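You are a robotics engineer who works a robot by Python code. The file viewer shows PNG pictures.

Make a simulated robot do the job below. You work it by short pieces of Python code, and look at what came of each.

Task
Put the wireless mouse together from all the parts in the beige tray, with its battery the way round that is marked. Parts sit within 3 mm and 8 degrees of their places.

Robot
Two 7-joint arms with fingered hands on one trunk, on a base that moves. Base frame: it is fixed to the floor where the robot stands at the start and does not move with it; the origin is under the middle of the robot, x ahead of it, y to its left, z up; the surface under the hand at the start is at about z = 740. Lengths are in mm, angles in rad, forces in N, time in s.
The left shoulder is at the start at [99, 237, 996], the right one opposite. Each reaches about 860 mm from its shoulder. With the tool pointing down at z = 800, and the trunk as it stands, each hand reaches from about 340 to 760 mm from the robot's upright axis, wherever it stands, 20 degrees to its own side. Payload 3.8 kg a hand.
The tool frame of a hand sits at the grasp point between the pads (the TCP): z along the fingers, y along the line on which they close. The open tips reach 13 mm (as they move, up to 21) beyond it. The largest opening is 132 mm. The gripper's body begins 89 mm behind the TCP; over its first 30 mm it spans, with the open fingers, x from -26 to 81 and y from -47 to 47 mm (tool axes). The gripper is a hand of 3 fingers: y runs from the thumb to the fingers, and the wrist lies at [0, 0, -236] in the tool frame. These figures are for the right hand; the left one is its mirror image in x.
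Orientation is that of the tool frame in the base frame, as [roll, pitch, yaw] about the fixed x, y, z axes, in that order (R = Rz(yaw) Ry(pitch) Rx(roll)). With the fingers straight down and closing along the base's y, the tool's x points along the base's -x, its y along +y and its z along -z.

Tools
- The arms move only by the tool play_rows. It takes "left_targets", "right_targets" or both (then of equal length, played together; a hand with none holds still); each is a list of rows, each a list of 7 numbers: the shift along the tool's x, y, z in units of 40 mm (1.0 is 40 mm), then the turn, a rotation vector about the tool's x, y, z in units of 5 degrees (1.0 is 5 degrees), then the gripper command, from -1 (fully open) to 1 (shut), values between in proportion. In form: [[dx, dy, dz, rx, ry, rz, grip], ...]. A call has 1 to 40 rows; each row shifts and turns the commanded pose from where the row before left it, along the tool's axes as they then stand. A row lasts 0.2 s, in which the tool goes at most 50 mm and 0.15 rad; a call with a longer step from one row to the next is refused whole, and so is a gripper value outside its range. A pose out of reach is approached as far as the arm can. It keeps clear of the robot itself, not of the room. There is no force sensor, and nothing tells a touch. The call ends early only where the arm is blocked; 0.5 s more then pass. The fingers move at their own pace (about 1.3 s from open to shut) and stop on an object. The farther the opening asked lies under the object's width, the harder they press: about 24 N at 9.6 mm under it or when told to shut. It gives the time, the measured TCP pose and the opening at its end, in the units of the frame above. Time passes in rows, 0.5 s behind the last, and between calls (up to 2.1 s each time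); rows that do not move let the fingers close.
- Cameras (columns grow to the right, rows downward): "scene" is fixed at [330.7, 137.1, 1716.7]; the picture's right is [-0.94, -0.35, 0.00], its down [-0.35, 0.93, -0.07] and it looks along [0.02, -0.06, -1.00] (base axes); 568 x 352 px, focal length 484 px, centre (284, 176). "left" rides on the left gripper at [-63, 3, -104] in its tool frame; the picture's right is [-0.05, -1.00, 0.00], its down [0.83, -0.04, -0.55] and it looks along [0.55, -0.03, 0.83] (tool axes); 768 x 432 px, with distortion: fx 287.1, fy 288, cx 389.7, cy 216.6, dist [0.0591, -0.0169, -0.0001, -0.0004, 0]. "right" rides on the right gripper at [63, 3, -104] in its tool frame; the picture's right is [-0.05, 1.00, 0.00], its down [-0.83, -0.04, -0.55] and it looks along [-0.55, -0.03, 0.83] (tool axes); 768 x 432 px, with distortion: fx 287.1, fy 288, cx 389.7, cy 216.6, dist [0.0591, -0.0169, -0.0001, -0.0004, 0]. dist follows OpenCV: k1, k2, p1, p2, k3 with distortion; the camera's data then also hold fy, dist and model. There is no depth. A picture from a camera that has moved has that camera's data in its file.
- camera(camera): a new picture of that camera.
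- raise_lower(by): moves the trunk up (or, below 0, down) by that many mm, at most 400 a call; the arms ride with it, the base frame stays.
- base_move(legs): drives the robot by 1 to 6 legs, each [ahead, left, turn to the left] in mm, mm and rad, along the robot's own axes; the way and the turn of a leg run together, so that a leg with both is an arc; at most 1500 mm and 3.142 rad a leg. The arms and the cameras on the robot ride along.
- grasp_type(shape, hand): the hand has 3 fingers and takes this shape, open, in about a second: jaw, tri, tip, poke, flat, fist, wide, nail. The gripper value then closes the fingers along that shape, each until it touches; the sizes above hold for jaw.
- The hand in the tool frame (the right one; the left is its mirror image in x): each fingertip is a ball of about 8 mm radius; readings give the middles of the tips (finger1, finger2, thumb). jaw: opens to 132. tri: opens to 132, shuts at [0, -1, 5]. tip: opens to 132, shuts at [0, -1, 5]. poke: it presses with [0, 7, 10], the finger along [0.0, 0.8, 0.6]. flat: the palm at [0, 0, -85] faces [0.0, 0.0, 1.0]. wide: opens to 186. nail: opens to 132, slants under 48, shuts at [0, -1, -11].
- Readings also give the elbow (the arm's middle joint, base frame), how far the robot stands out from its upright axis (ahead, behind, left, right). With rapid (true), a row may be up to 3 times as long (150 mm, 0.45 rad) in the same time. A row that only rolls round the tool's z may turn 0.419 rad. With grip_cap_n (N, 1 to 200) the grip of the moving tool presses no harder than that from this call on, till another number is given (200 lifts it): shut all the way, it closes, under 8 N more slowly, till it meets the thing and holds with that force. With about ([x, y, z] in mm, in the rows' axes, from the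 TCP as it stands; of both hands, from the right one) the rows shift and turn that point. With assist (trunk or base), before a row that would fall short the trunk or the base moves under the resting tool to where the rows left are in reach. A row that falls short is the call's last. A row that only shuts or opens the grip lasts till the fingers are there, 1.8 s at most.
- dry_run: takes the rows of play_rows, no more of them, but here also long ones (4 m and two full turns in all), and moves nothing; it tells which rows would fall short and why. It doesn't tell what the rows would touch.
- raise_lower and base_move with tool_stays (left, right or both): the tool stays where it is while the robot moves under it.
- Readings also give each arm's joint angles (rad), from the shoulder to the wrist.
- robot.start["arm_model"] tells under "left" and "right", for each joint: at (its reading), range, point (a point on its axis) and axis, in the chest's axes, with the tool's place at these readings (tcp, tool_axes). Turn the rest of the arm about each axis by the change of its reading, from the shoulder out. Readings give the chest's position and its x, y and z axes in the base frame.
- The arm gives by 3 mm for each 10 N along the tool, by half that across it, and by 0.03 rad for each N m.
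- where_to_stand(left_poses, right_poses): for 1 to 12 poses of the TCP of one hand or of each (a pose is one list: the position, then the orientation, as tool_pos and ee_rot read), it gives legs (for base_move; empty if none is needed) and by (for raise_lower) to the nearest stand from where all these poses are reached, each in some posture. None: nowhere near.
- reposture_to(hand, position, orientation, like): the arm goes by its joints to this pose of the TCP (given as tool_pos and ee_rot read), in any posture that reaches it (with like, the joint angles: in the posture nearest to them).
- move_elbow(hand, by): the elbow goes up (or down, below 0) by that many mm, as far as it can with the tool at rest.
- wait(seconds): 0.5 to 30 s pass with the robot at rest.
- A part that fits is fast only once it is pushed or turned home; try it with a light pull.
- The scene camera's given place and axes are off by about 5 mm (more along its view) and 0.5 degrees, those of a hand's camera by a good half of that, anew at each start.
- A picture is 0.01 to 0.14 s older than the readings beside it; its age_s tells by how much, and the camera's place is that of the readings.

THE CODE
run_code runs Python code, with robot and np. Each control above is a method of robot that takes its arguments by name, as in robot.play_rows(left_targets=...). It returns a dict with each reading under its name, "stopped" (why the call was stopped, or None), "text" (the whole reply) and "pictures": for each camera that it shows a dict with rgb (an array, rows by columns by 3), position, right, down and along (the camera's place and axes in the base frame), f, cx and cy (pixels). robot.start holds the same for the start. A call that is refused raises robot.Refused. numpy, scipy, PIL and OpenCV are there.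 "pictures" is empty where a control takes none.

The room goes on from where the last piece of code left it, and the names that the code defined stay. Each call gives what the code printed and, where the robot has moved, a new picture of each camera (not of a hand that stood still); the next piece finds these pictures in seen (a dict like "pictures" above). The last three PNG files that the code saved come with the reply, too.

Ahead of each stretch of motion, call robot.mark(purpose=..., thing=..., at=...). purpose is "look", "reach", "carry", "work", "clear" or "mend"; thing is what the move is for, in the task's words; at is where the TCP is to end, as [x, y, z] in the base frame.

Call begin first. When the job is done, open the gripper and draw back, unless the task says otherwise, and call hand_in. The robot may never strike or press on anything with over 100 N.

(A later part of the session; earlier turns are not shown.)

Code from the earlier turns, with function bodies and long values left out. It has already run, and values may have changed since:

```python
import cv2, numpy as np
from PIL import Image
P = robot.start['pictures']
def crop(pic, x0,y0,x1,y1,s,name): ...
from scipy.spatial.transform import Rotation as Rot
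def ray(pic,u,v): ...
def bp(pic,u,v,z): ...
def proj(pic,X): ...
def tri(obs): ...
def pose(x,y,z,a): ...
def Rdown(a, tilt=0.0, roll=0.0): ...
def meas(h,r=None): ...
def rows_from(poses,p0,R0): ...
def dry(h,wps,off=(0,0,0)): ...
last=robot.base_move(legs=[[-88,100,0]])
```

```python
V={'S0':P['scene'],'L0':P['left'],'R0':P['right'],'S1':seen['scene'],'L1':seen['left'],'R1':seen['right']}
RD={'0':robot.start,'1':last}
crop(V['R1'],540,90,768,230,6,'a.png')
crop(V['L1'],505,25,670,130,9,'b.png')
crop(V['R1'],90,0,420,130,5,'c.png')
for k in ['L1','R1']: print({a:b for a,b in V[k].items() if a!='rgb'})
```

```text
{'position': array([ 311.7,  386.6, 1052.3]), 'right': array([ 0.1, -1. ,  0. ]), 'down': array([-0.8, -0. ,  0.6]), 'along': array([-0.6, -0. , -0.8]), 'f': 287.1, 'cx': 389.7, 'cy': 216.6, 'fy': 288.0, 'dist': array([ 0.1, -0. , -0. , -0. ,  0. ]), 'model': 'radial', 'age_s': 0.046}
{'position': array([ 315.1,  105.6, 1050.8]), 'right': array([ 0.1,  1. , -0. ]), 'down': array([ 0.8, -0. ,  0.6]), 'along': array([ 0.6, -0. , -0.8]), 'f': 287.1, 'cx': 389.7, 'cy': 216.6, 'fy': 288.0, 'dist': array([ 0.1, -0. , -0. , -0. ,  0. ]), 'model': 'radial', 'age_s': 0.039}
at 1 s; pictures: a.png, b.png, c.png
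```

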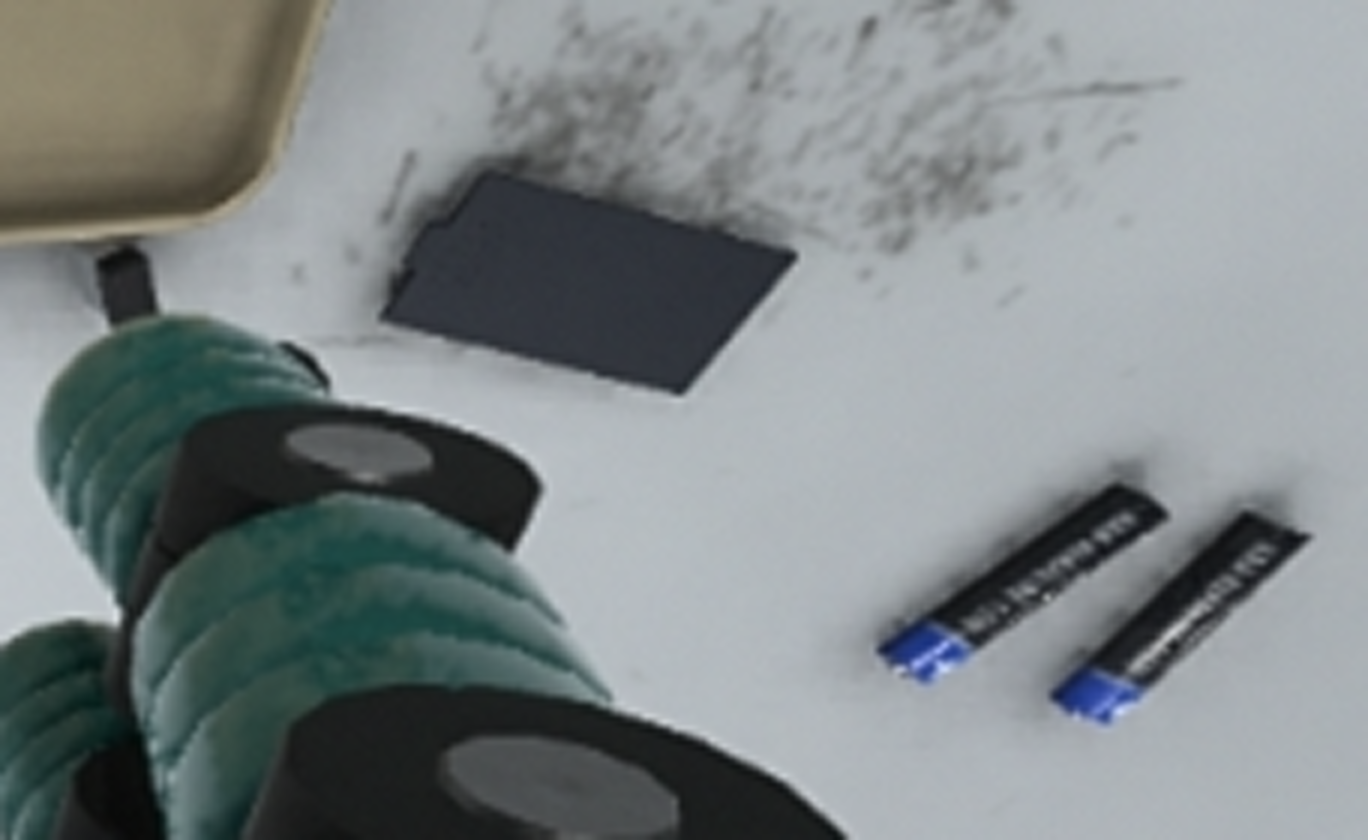

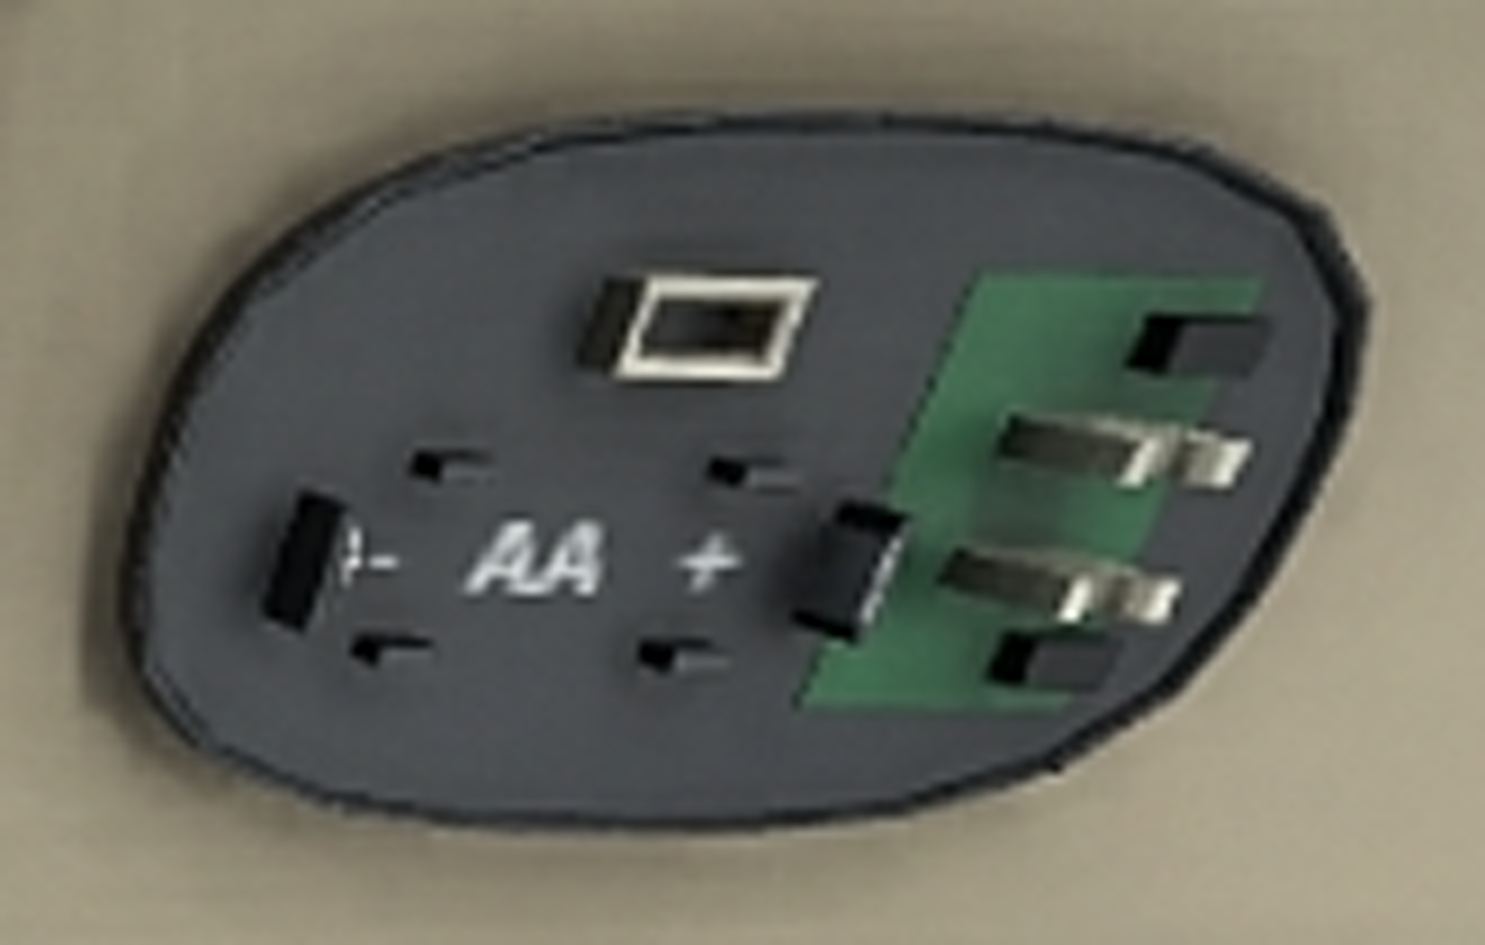

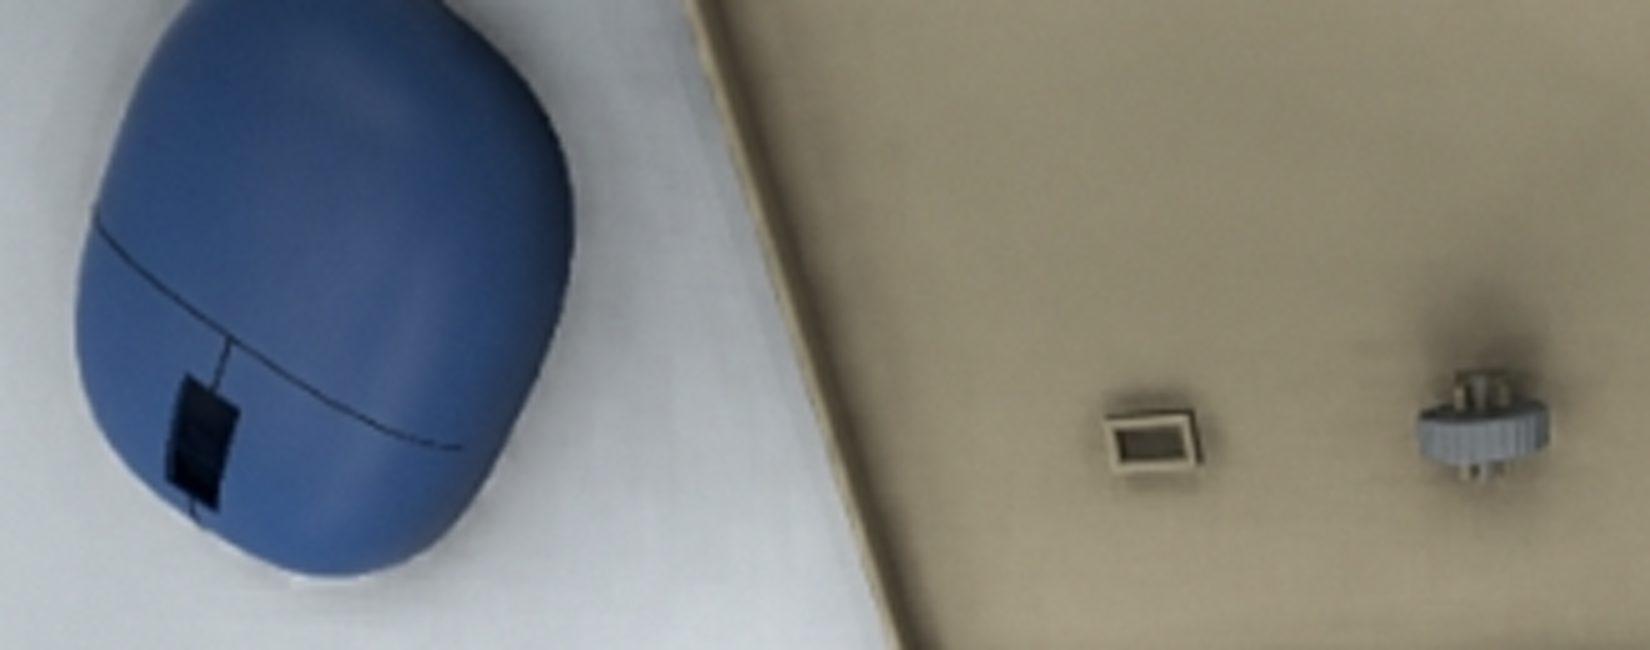

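```python
def uz(c,X,Y):
    x0,y0,s=c; return (x0+(X+0.5)/s-0.5,y0+(Y+0.5)/s-0.5)
c0=(390,120,10);c1=(505,25,9)
pairs=dict(pcb_rp=((828,310),(980,272)),pcb_fp=((1083,314),(1262,276)),pcb_rm=((760,638),(798,708)),plus=((645,524),(708,562)),minus=((347,519),(384,561)),
 so_rp=((503,322),(646,277)),so_fp=((652,325),(819,279)),so_fm=((638,401),(781,380)),so_rm=((490,398),(614,378)),
 fk_rp=((935,500),(1138,462)),fk_fp=((1013,505),(1230,463)),fk_rm=((912,605),(1075,597)),fk_fm=((988,608),(1162,598)))
OBS={}
for n,(a,b) in pairs.items():
    OBS[n]={'L0':uz(c0,*a),'L1':uz(c1,*b)}
    print(n,tri([(V[k],*uv) for k,uv in OBS[n].items()]))
def zoom(pic,cu,cv,hw,hh,s,name=None,pts=None,gamma=1.0,lines=None):
    x0=int(round(cu-hw));y0=int(round(cv-hh))
    M=np.array([[s,0,-(x0)*s+(s-1)/2],[0,s,-(y0)*s+(s-1)/2]],float)
    src=pic['rgb']
    if gamma!=1: src=(255*(src/255.)**gamma).astype(np.uint8)
    im=cv2.warpAffine(src,M,(int(2*hw*s),int(2*hh*s)),flags=cv2.INTER_CUBIC)
    step=5 if s>=10 else (10 if s>=5 else 20)
    f=lambda u,v:(int(round((u-x0+0.5)*s-0.5)),int(round((v-y0+0.5)*s-0.5)))
    for u in range((x0//step+1)*step,int(x0+2*hw),step):
        X=f(u,0)[0];cv2.line(im,(X,0),(X,8),(255,255,0),1);cv2.putText(im,str(u),(X-12,20),0,0.4,(255,255,0),1)
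    for v in range((y0//step+1)*step,int(y0+2*hh),step):
        Y=f(0,v)[1];cv2.line(im,(0,Y),(8,Y),(255,255,0),1);cv2.putText(im,str(v),(10,Y+4),0,0.4,(255,255,0),1)
    if lines is not None:
        for ln in lines:
            col=(255,0,0)
            if isinstance(ln,tuple): ln,col=ln
            cv2.polylines(im,[np.array([f(*q) for q in ln],np.int32)],False,col,1,cv2.LINE_AA)
    if pts is not None:
        for q in pts: cv2.drawMarker(im,f(*q),(255,0,0),cv2.MARKER_CROSS,9,1)
    if name: Image.fromarray(im).save(name); print(name,'crop',(x0,y0,s))
    return im
zoom(V['R1'],355,86,50,22,15,'a.png')
zoom(V['S1'],295,230,85,85,7,'b.png')
zoom(V['R1'],447,257,25,25,16,'c.png')
```

```text
pcb_rp (array([295.5, 186.4, 752.9]), [0.018797404414020596, 0.018797404414007526])
pcb_fp (array([296.2, 159.1, 752.8]), [0.11066781212134626, 0.11066781212135766])
pcb_rm (array([255.3, 184.9, 751.5]), [0.4723415032417049, 0.47234150324161817])
plus (array([269.1, 200.9, 751.9]), [0.3865182638700194, 0.38651826386993526])
minus (array([268.1, 234.5, 752.1]), [0.4573045092392408, 0.4573045092393526])
so_rp (array([294.5, 221.9, 758.6]), [0.2507305855086869, 0.2507305855086617])
so_fp (array([295.1, 206.3, 759.7]), [0.49573338723581784, 0.49573338723578714])
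so_fm (array([286.7, 206.2, 760. ]), [0.5998652249690722, 0.5998652249691401])
so_rm (array([286.2, 222.1, 759.5]), [0.47690261717362137, 0.47690261717359705])
fk_rp (array([281.8, 176.2, 771. ]), [0.4117070285928546, 0.4117070285928286])
fk_fp (array([282.2, 168.5, 772.1]), [0.39558421914926395, 0.3955842191491898])
fk_rm (array([269.9, 176. , 771.1]), [0.26924522691504027, 0.2692452269151192])
fk_fm (array([270.2, 168. , 771.7]), [0.27861868657980143, 0.2786186865797389])
a.png crop (305, 64, 15)
b.png crop (210, 145, 7)
c.png crop (422, 232, 16)
at 1 s; pictures: a.png, b.png, c.png
```

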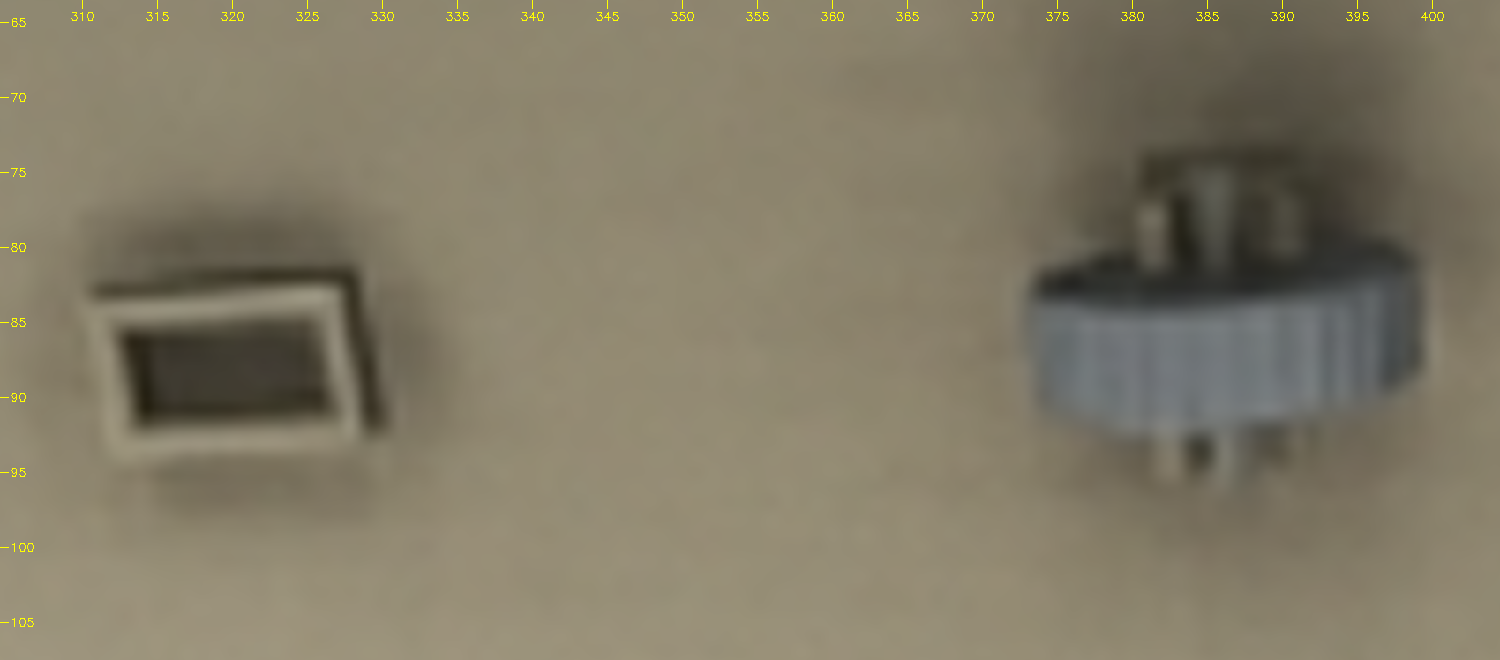

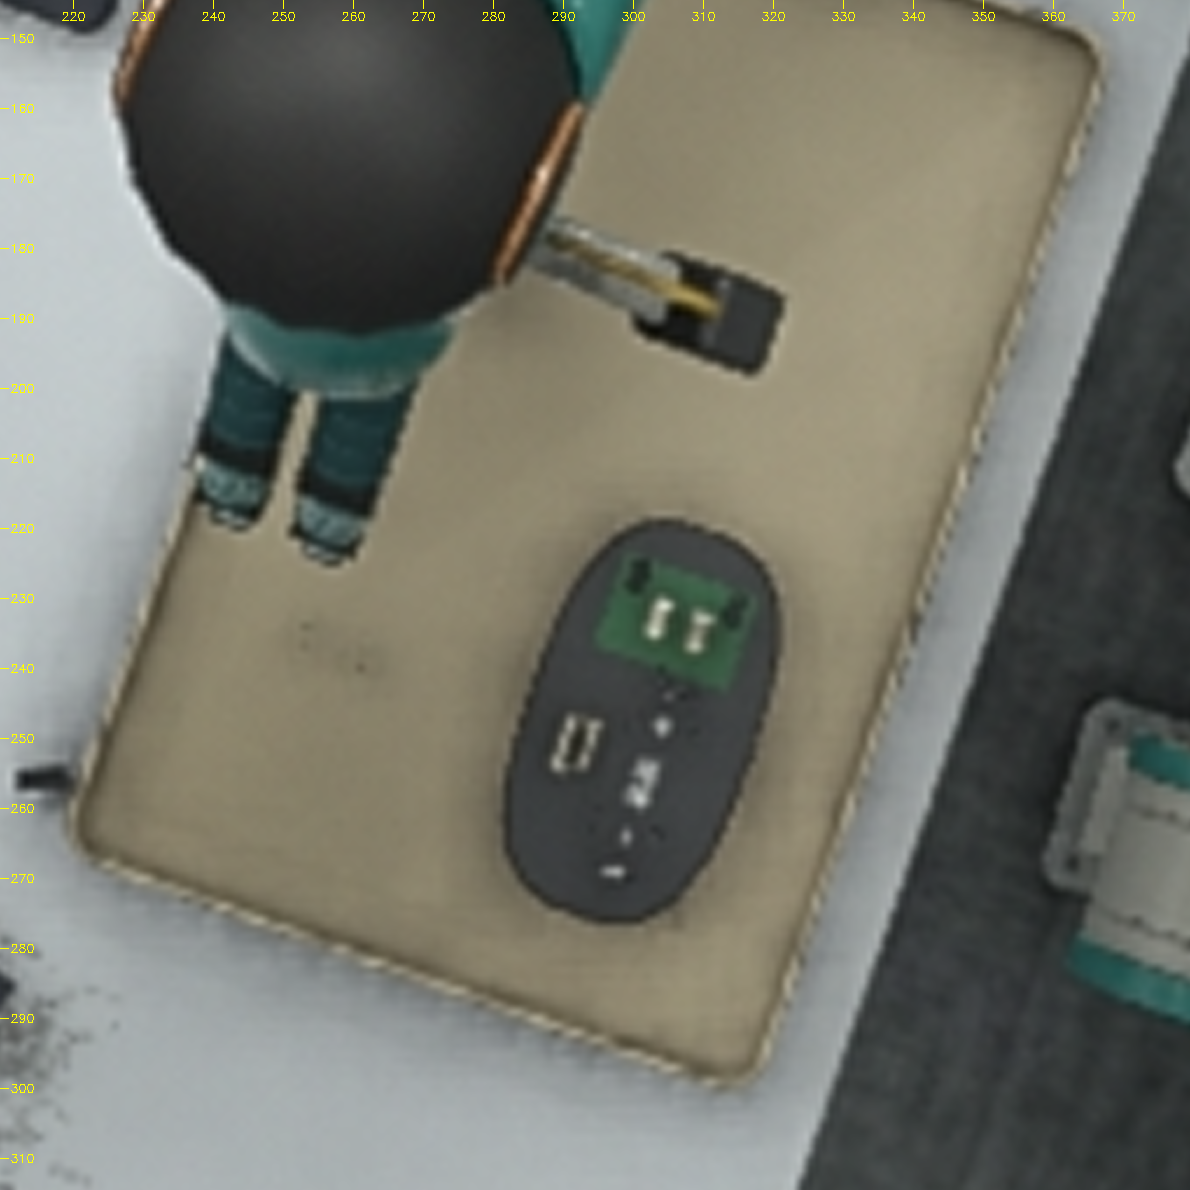

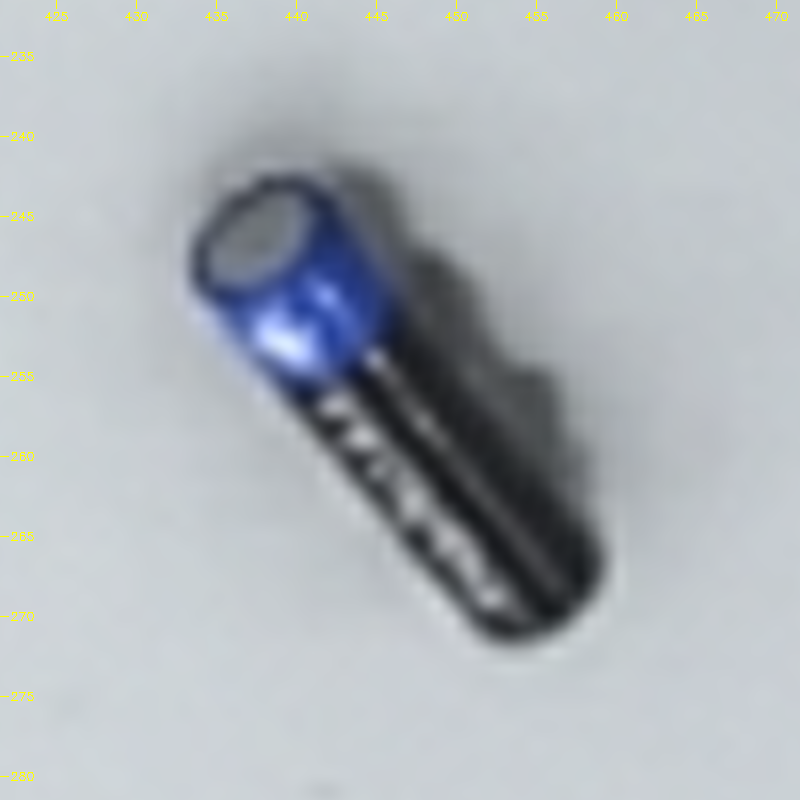

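```python
np.set_printoptions(precision=3,suppress=True)
def sphere_outline(pic,C,r,n=60):
    o=np.array(pic['position']);d=np.array(C)-o;D=np.linalg.norm(d);d/=D
    a=np.cross(d,[0.3,0.5,0.8]);a/=np.linalg.norm(a);b=np.cross(d,a)
    rr=r*np.sqrt(1-(r/D)**2);c=np.array(C)-d*r*r/D
    t=np.linspace(0,2*np.pi,n)
    return proj(pic,c+rr*(np.outer(np.cos(t),a)+np.outer(np.sin(t),b)))
for key,h,r in [('R0','right',RD['0']),('R1','right',RD['1']),('L0','left',RD['0']),('L1','left',RD['1'])]:
    p,R=meas(h,r);pic=V[key]
    print(key,R.inv().apply(pic['position']-p),R.inv().apply(pic['right']),R.inv().apply(pic['along']))
def tipview(pic,h,r,name,s=7,hw=35):
    p,R=meas(h,r);ims=[]
    T=[p+R.apply(t) for t in r[h+'_fingertips']]
    for C in T:
        u,v=proj(pic,C)[0]
        ims.append(zoom(pic,u,v,hw,hw,s,lines=[sphere_outline(pic,c,8) for c in T],gamma=0.7))
    Image.fromarray(np.hstack(ims)).save(name)
tipview(V['R1'],'right',RD['1'],'a.png')
tipview(V['L1'],'left',RD['1'],'b.png')
```

```text
R0 [  62.784    2.804 -104.784] [-0.052  0.999  0.002] [-0.554 -0.031  0.832]
R1 [  64.171    4.493 -104.274] [-0.054  0.998 -0.   ] [-0.554 -0.029  0.832]
L0 [ -62.994    4.699 -103.26 ] [-0.053 -0.999 -0.001] [ 0.553 -0.03   0.832]
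L1 [ -63.111    3.232 -105.342] [-0.052 -0.999  0.001] [ 0.553 -0.028  0.833]
at 1 s; pictures: a.png, b.png
```

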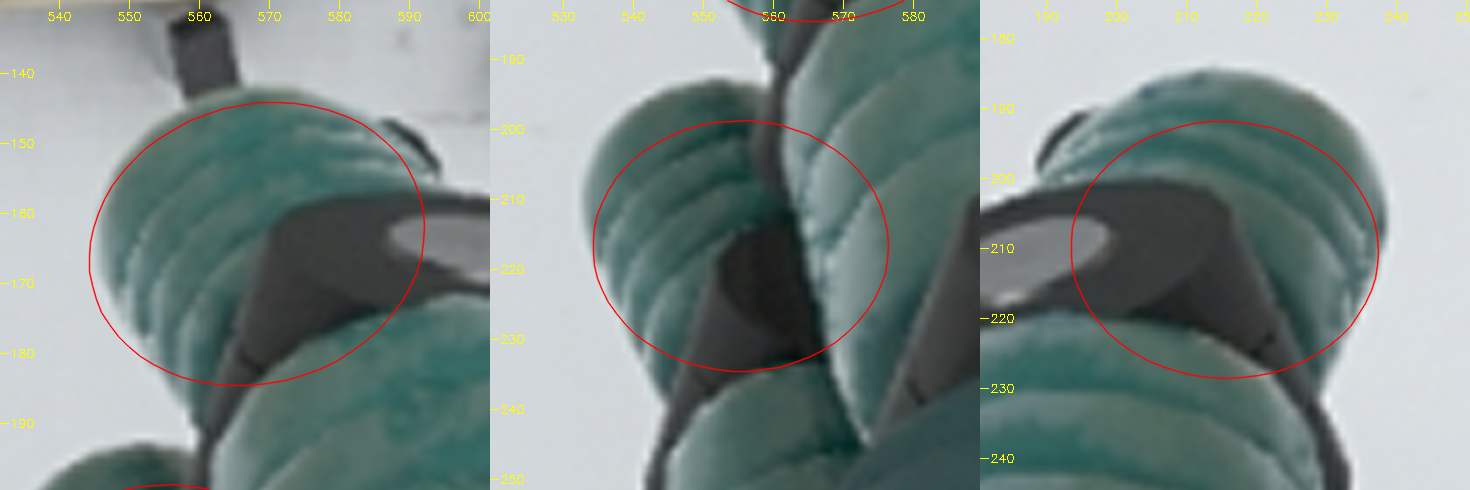

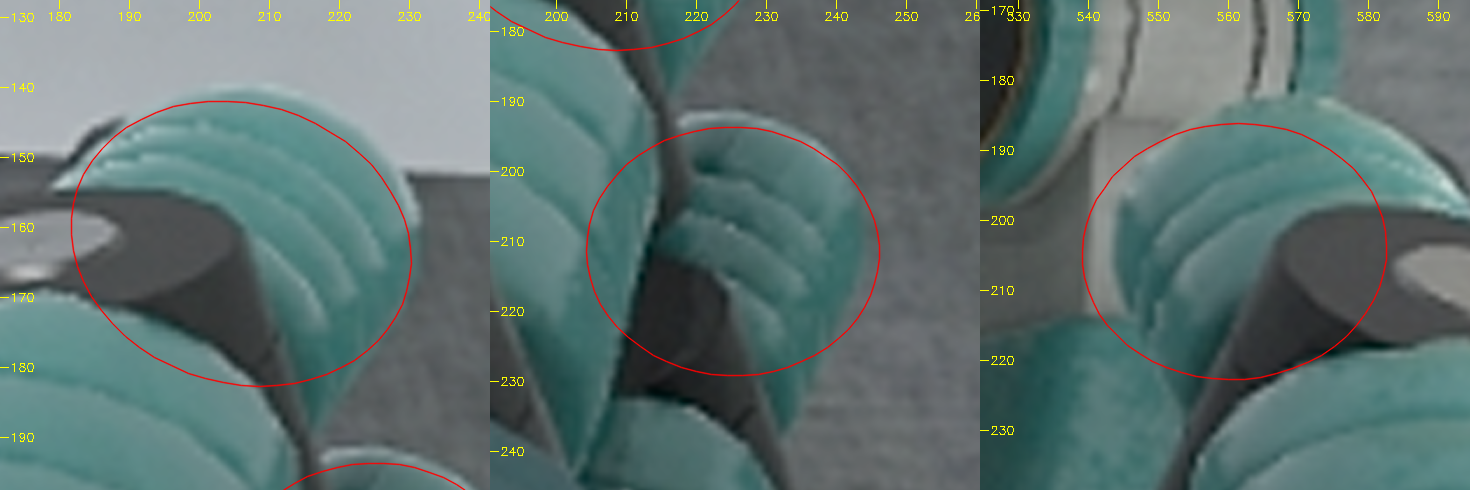

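```python
print(tri([(V['L0'],589.6,79.3),(V['R1'],385.9,85.2)]))
print(tri([(V['L0'],589.6,79.3),(V['R1'],385.9,85.2),(V['S0'],276.3,182.8)]))
cA=(550,45,10);cB=(305,64,15)
for n,a,b in [('st1',(975,284),(345,283)),('st2',(1162,285),(85,300)),('st3',(1108,400),(108,462)),('st4',(928,402),(362,448))]:
    pass
# stand rim corners: L0 upper = far (+x), R1 lower = far (+x)
for n,a,b in [('st_pp',(975,284),(362,448)),('st_pm',(1162,285),(108,462)),('st_mm',(1108,400),(85,300)),('st_mp',(928,402),(345,283))]:
    OBS[n]={'L0':uz(cA,*a),'R1':uz(cB,*b)}
    print(n,tri([(V[k],*uv) for k,uv in OBS[n].items()]))
robot.mark(purpose='reach',thing='scroll wheel',at=[365,95,805])
last=robot.grasp_type(shape='tip',hand='right')
print(last['text'])
```

```text
(array([366.441,  97.907, 757.548]), [1.7376799693228115, 1.7376799693228113])
(array([365.195,  96.779, 756.094]), [2.668491014245405, 1.8510771209719856, 2.769559769469474])
st_pp (array([372.505,  41.242, 746.722]), [1.219913936567777, 1.2199139365677645])
st_pm (array([372.851,  24.381, 746.608]), [1.4002536142399526, 1.400253614240016])
st_mm (array([363.225,  25.334, 748.457]), [1.6375572296540564, 1.6375572296540422])
st_mp (array([362.691,  42.298, 749.354]), [1.5310673049786239, 1.5310673049785346])
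t: 2.3
left_tool_pos: [249.5, 381.0, 947.5]
left_ee_rot: [3.141, -0.001, -3.14]
left_finger_gap: 131.9
left_shape: jaw
left_fingertips: [[-11.9, 74.4, 5.2], [11.9, 73.6, 6.0], [-0.4, -75.0, 4.6]]
left_joint angles: [1.552, 1.587, -0.22, 2.3, -0.995, 2.011, -0.281]
left_elbow: [153.2, 630.7, 1041.6]
right_tool_pos: [378.4, 100.5, 947.9]
right_ee_rot: [3.141, 0.002, -3.14]
right_finger_gap: 131.8
right_shape: tip
right_fingertips: [[12.0, 73.7, 5.9], [-12.5, 74.6, 4.7], [-0.5, -75.0, 3.9]]
right_joint angles: [2.171, 0.672, -0.89, 1.637, 1.714, -2.011, -0.072]
right_elbow: [331.9, -164.0, 1052.1]
trunk travel left (down, up): [-300.0, 182.0]
robot x, y, heading: [-91.1, 101.6, -0.001]
stands out: [513.0, 290.0, 594.0, 336.0]
chest position: [-35.5, 103.5, 1002.5]
chest axes: [[0.8434, 0.0014, -0.5373], [-0.0018, 1.0, -0.0002], [0.5373, 0.0011, 0.8434]]
at 2 s; pictures: scene
```

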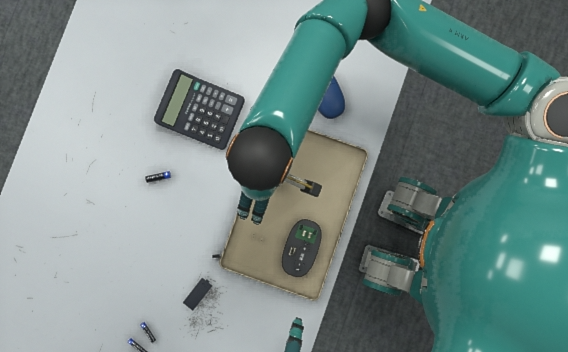

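```python
from scipy.spatial.transform import Slerp
cmd={'right':[np.array([378.6,100.5,947.3]),Rdown(180.07),-1.0],'left':[np.array([249.4,381.3,947.3]),Rdown(180.07),-1.0]}
def G(gap): return float(np.clip(1-gap/66.0,-1,1))
def path(h,wps,step=30.0,astep=7.0,ease=True,blend=0.0,nmin=1):
    """wps: list of (pos,Rot or None,grip or None); returns poses, one a row"""
    p,R,g=cmd[h]
    Ps=[np.array(p,float)];Rs=[R];Gs=[g]
    for q,Q,gg in wps:
        Ps.append(np.array(q,float));Rs.append(Q if Q is not None else Rs[-1]);Gs.append(gg if gg is not None else Gs[-1])
    cost=[max(np.linalg.norm(Ps[i+1]-Ps[i])/step,np.degrees((Rs[i].inv()*Rs[i+1]).magnitude())/astep,1e-3) for i in range(len(Ps)-1)]
    T=np.r_[0,np.cumsum(cost)]
    n=max(nmin,int(np.ceil(T[-1]+(1.0 if ease and T[-1]>1.5 else 0)-1e-6)))
    w=np.ones(n)
    if ease and n>=3: w[0]=0.55;w[-1]=0.45
    ts=np.cumsum(w)/w.sum()*T[-1];ts[-1]=T[-1]
    sl=Slerp(T,Rot.concatenate(Rs));Ps=np.array(Ps)
    out=[(np.array([np.interp(t,T,Ps[:,k]) for k in range(3)]),sl(min(t,T[-1])),float(np.interp(t,T,Gs))) for t in ts]
    return out
LOG=[]
def show(r,h):
    p,R=meas(h,r)
    print(h,'t',r['t'],'stopped',r['stopped'],'pos',p,'cmd',cmd[h][0].round(2),'d',(p-cmd[h][0]).round(1),'rot err(deg, base)',np.degrees((R*cmd[h][1].inv()).as_rotvec()).round(2))
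    print('  gap',r[h+'_finger_gap'],'tips',r[h+'_fingertips'],'q',r[h+'_joint angles'])
def play(plans,**kw):
    global last
    n=max(len(v) for v in plans.values());args={}
    for h,ps in plans.items():
        ps=list(ps)+[ps[-1]]*(n-len(ps))
        args[h+'_targets']=rows_from(ps,cmd[h][0],cmd[h][1])
    r=robot.play_rows(**args,**kw);last=r
    for h,ps in plans.items():
        cmd[h]=[np.array(ps[-1][0],float),ps[-1][1],ps[-1][2]];show(r,h)
    if r['stopped']: print(r['text'])
    LOG.append((r,{h:list(cmd[h]) for h in cmd}))
    return r
def check(h,ps):
    return robot.dry_run(**{h+'_targets':rows_from(ps,cmd[h][0],cmd[h][1])})['text']
CM={}
def keep(key,h,pic=None):
    V[key]=pic if pic is not None else seen[h];RD[key]=last;CM[key]=list(cmd[h])
robot.mark(purpose='reach',thing='scroll wheel',at=[365,97,805])
r=play({'right':path('right',[((365,97,805),Rdown(180),G(42))],step=25)})
print(r['pictures'].keys())
```

```text
right t 4.2 stopped None pos [364.7  97.2 804.4] cmd [365.  97. 805.] d [-0.3  0.2 -0.6] rot err(deg, base) [ 0.03 -0.11  0.09]
  gap 47.5 tips [[12.4, 30.5, 5.2], [-12.0, 29.5, 5.6], [0.3, -35.7, 5.5]] q [2.047, 0.757, -1.201, 1.848, 1.607, -1.658, -0.026]
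dict_keys([])
at 4 s; pictures: scene, right
```

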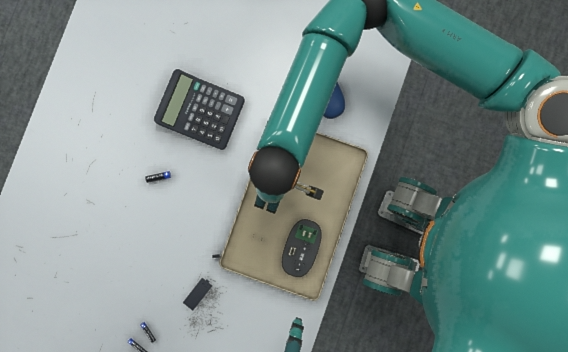

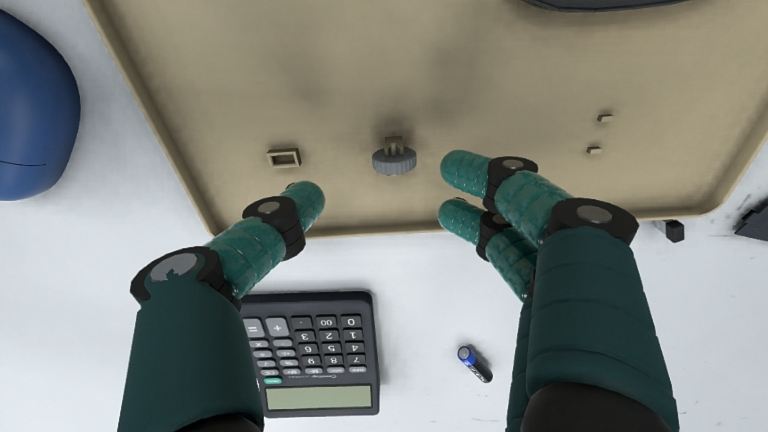

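```python
keep('R2','right')
zoom(V['R2'],394,158,30,26,20,'a.png',gamma=0.75)
zoom(V['R2'],390,215,170,90,4.5,'b.png',gamma=0.7)
zoom(V['R2'],672,228,25,22,20,'c.png',gamma=0.6)
r=robot.camera(camera='right');print(r['text'])
print({a:b for a,b in V['R2'].items() if a!='rgb'})
print({a:b for a,b in r['pictures']['right'].items() if a!='rgb'})
```

```text
a.png crop (364, 132, 20)
b.png crop (220, 125, 4.5)
c.png crop (647, 206, 20)
taken
{'position': array([303.8,  99.2, 907.9]), 'right': array([0.051, 0.999, 0.001]), 'down': array([ 0.83 , -0.043,  0.556]), 'along': array([ 0.556, -0.028, -0.831]), 'f': 287.1, 'cx': 389.7, 'cy': 216.6, 'fy': 288.0, 'dist': array([ 0.059, -0.017, -0.   , -0.   ,  0.   ]), 'model': 'radial', 'age_s': 0.033}
{'position': array([303.8,  99.2, 907.9]), 'right': array([0.051, 0.999, 0.001]), 'down': array([ 0.83 , -0.043,  0.556]), 'along': array([ 0.556, -0.028, -0.831]), 'f': 287.1, 'cx': 389.7, 'cy': 216.6, 'fy': 288.0, 'dist': array([ 0.059, -0.017, -0.   , -0.   ,  0.   ]), 'model': 'radial', 'age_s': 0.033}
at 4 s; pictures: a.png, b.png, c.png
```

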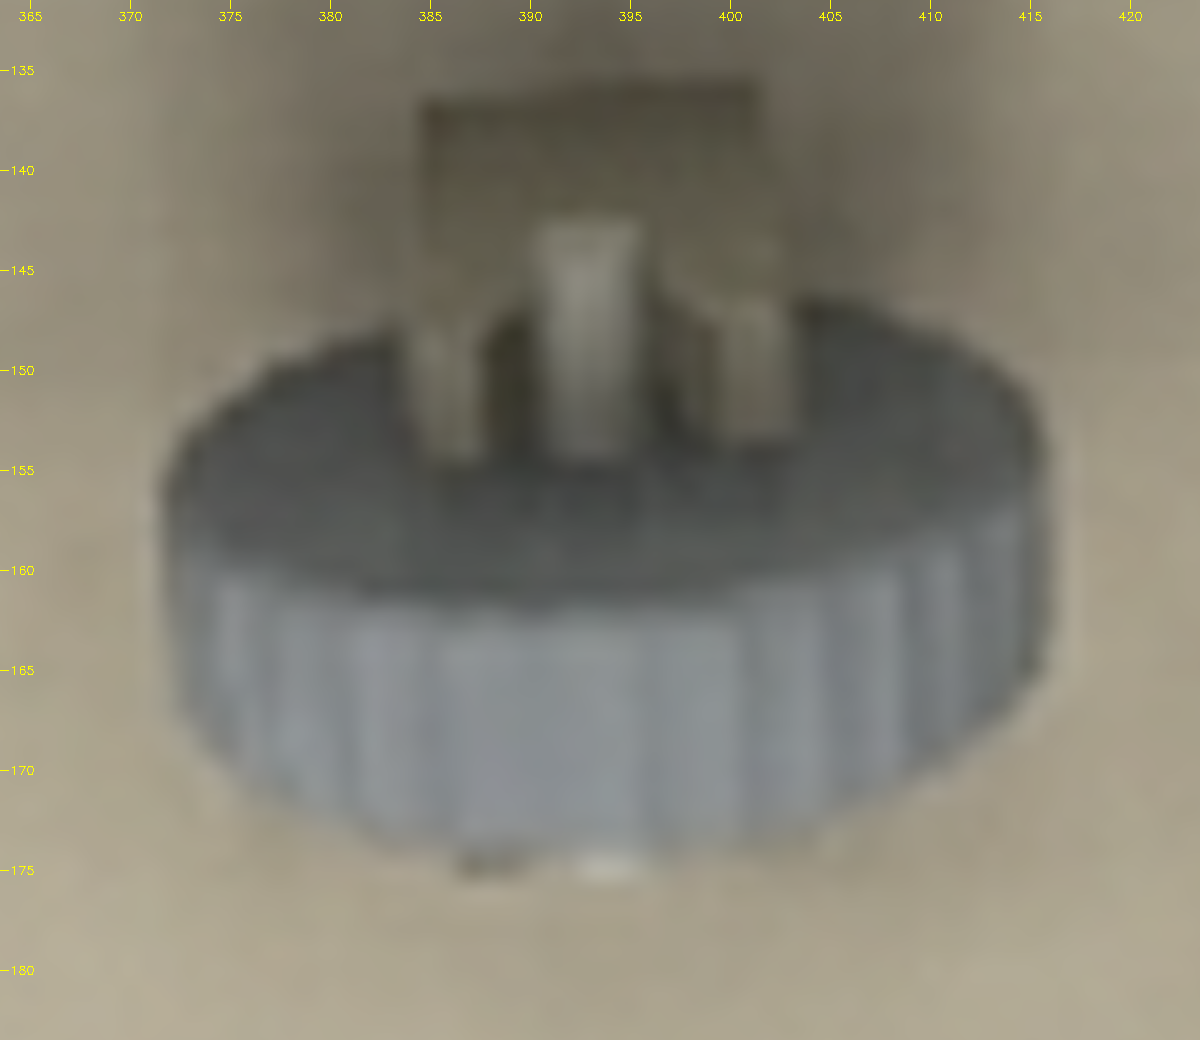

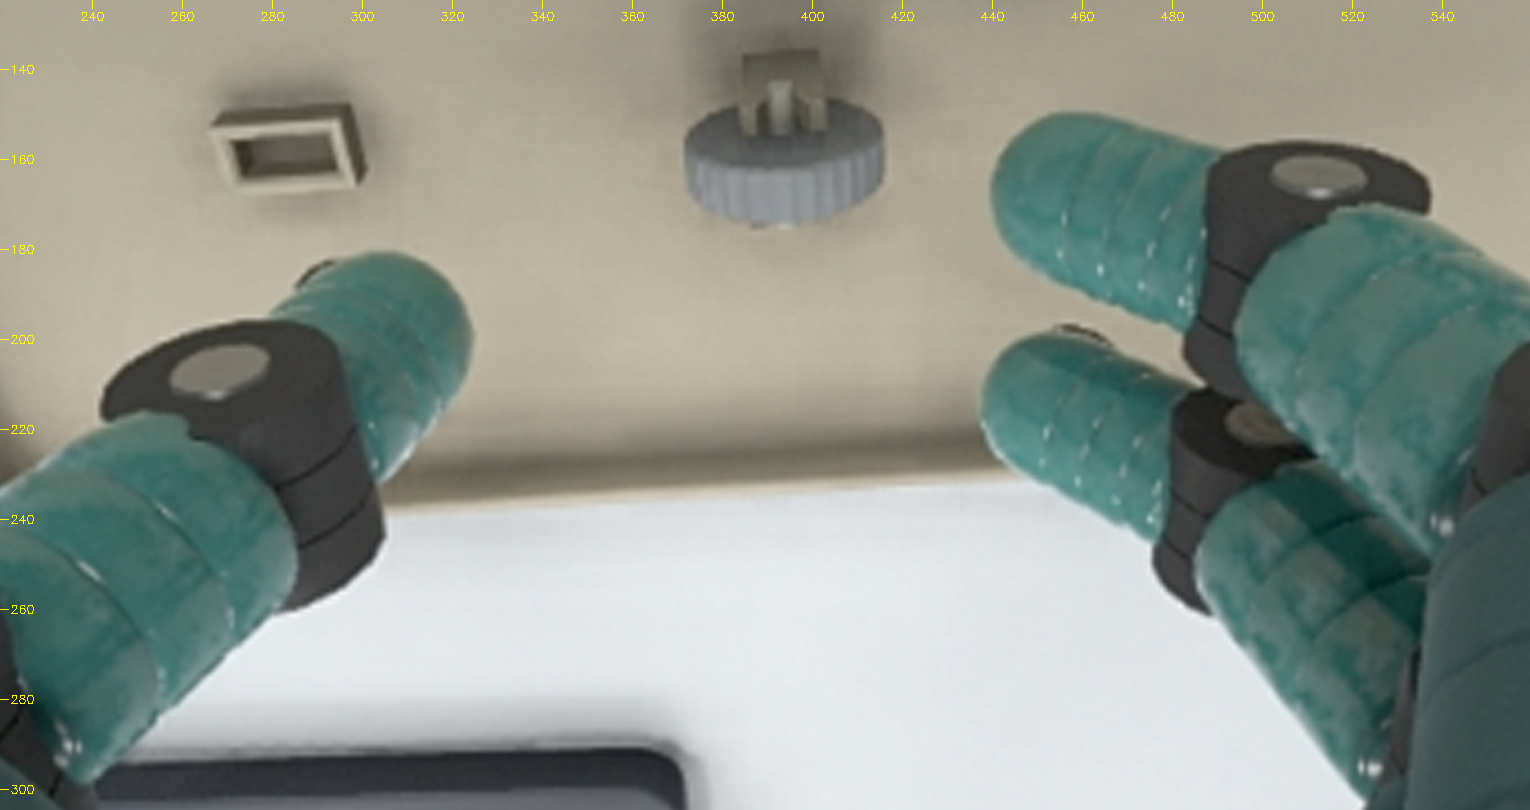

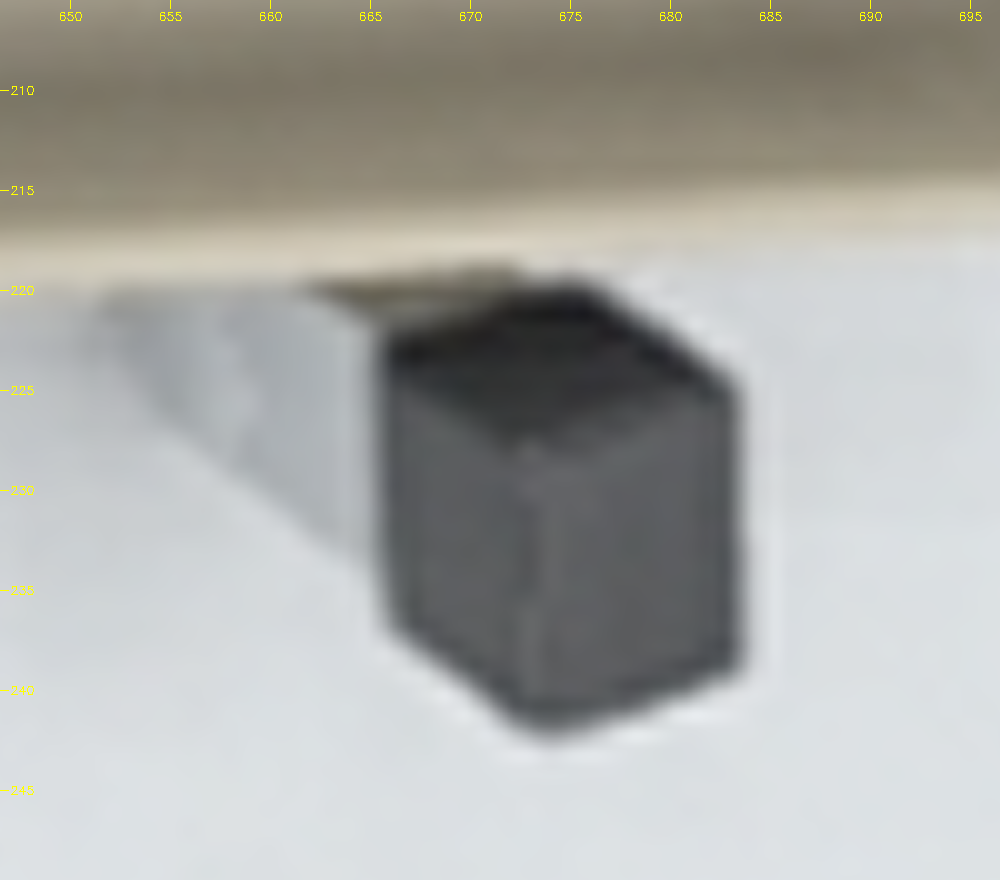

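```python
def multi(items,name,hw=16,hh=12,s=14,gamma=0.8,cols=3,pts=None):
    ims=[]
    for k,u,v in items:
        im=zoom(V[k],u,v,hw,hh,s,gamma=gamma,pts=None if pts is None else pts(k))
        cv2.putText(im,k,(im.shape[1]-50,im.shape[0]-8),0,0.6,(255,0,255),2);ims.append(im)
    while len(ims)%cols: ims.append(np.zeros_like(ims[0]))
    Image.fromarray(np.vstack([np.hstack(ims[i:i+cols]) for i in range(0,len(ims),cols)])).save(name)
multi([('R2',283,157),('R1',320,88),('L0',652,79),('R2',605,118),('R2',594,150),('R1',508,72)],'a.png',hw=20,hh=17,s=13)
multi([('L0',458,75),('R0',376,207),('R1',303,266),('R2',272,380),('S1',196,86),('R0',720,22)],'b.png',hw=20,hh=17,s=13)
print(tri([(V['L0'],*uz(c0,772,490)),(V['L1'],*uz(c1,908,520))]),tri([(V['L0'],*uz(c0,752,607)),(V['L1'],*uz(c1,862,632))]))
print(tri([(V['L0'],*uz(c0,280,535)),(V['L1'],*uz(c1,352,555))]))
```

```text
(array([275.788, 188.758, 759.363]), [1.9028195075067205, 1.90281950750665]) (array([265.163, 190.524, 764.168]), [0.6199038490159164, 0.619903849015913])
(array([270.126, 243.028, 761.844]), [0.6454974507793197, 0.6454974507792443])
at 4 s; pictures: a.png, b.png
```

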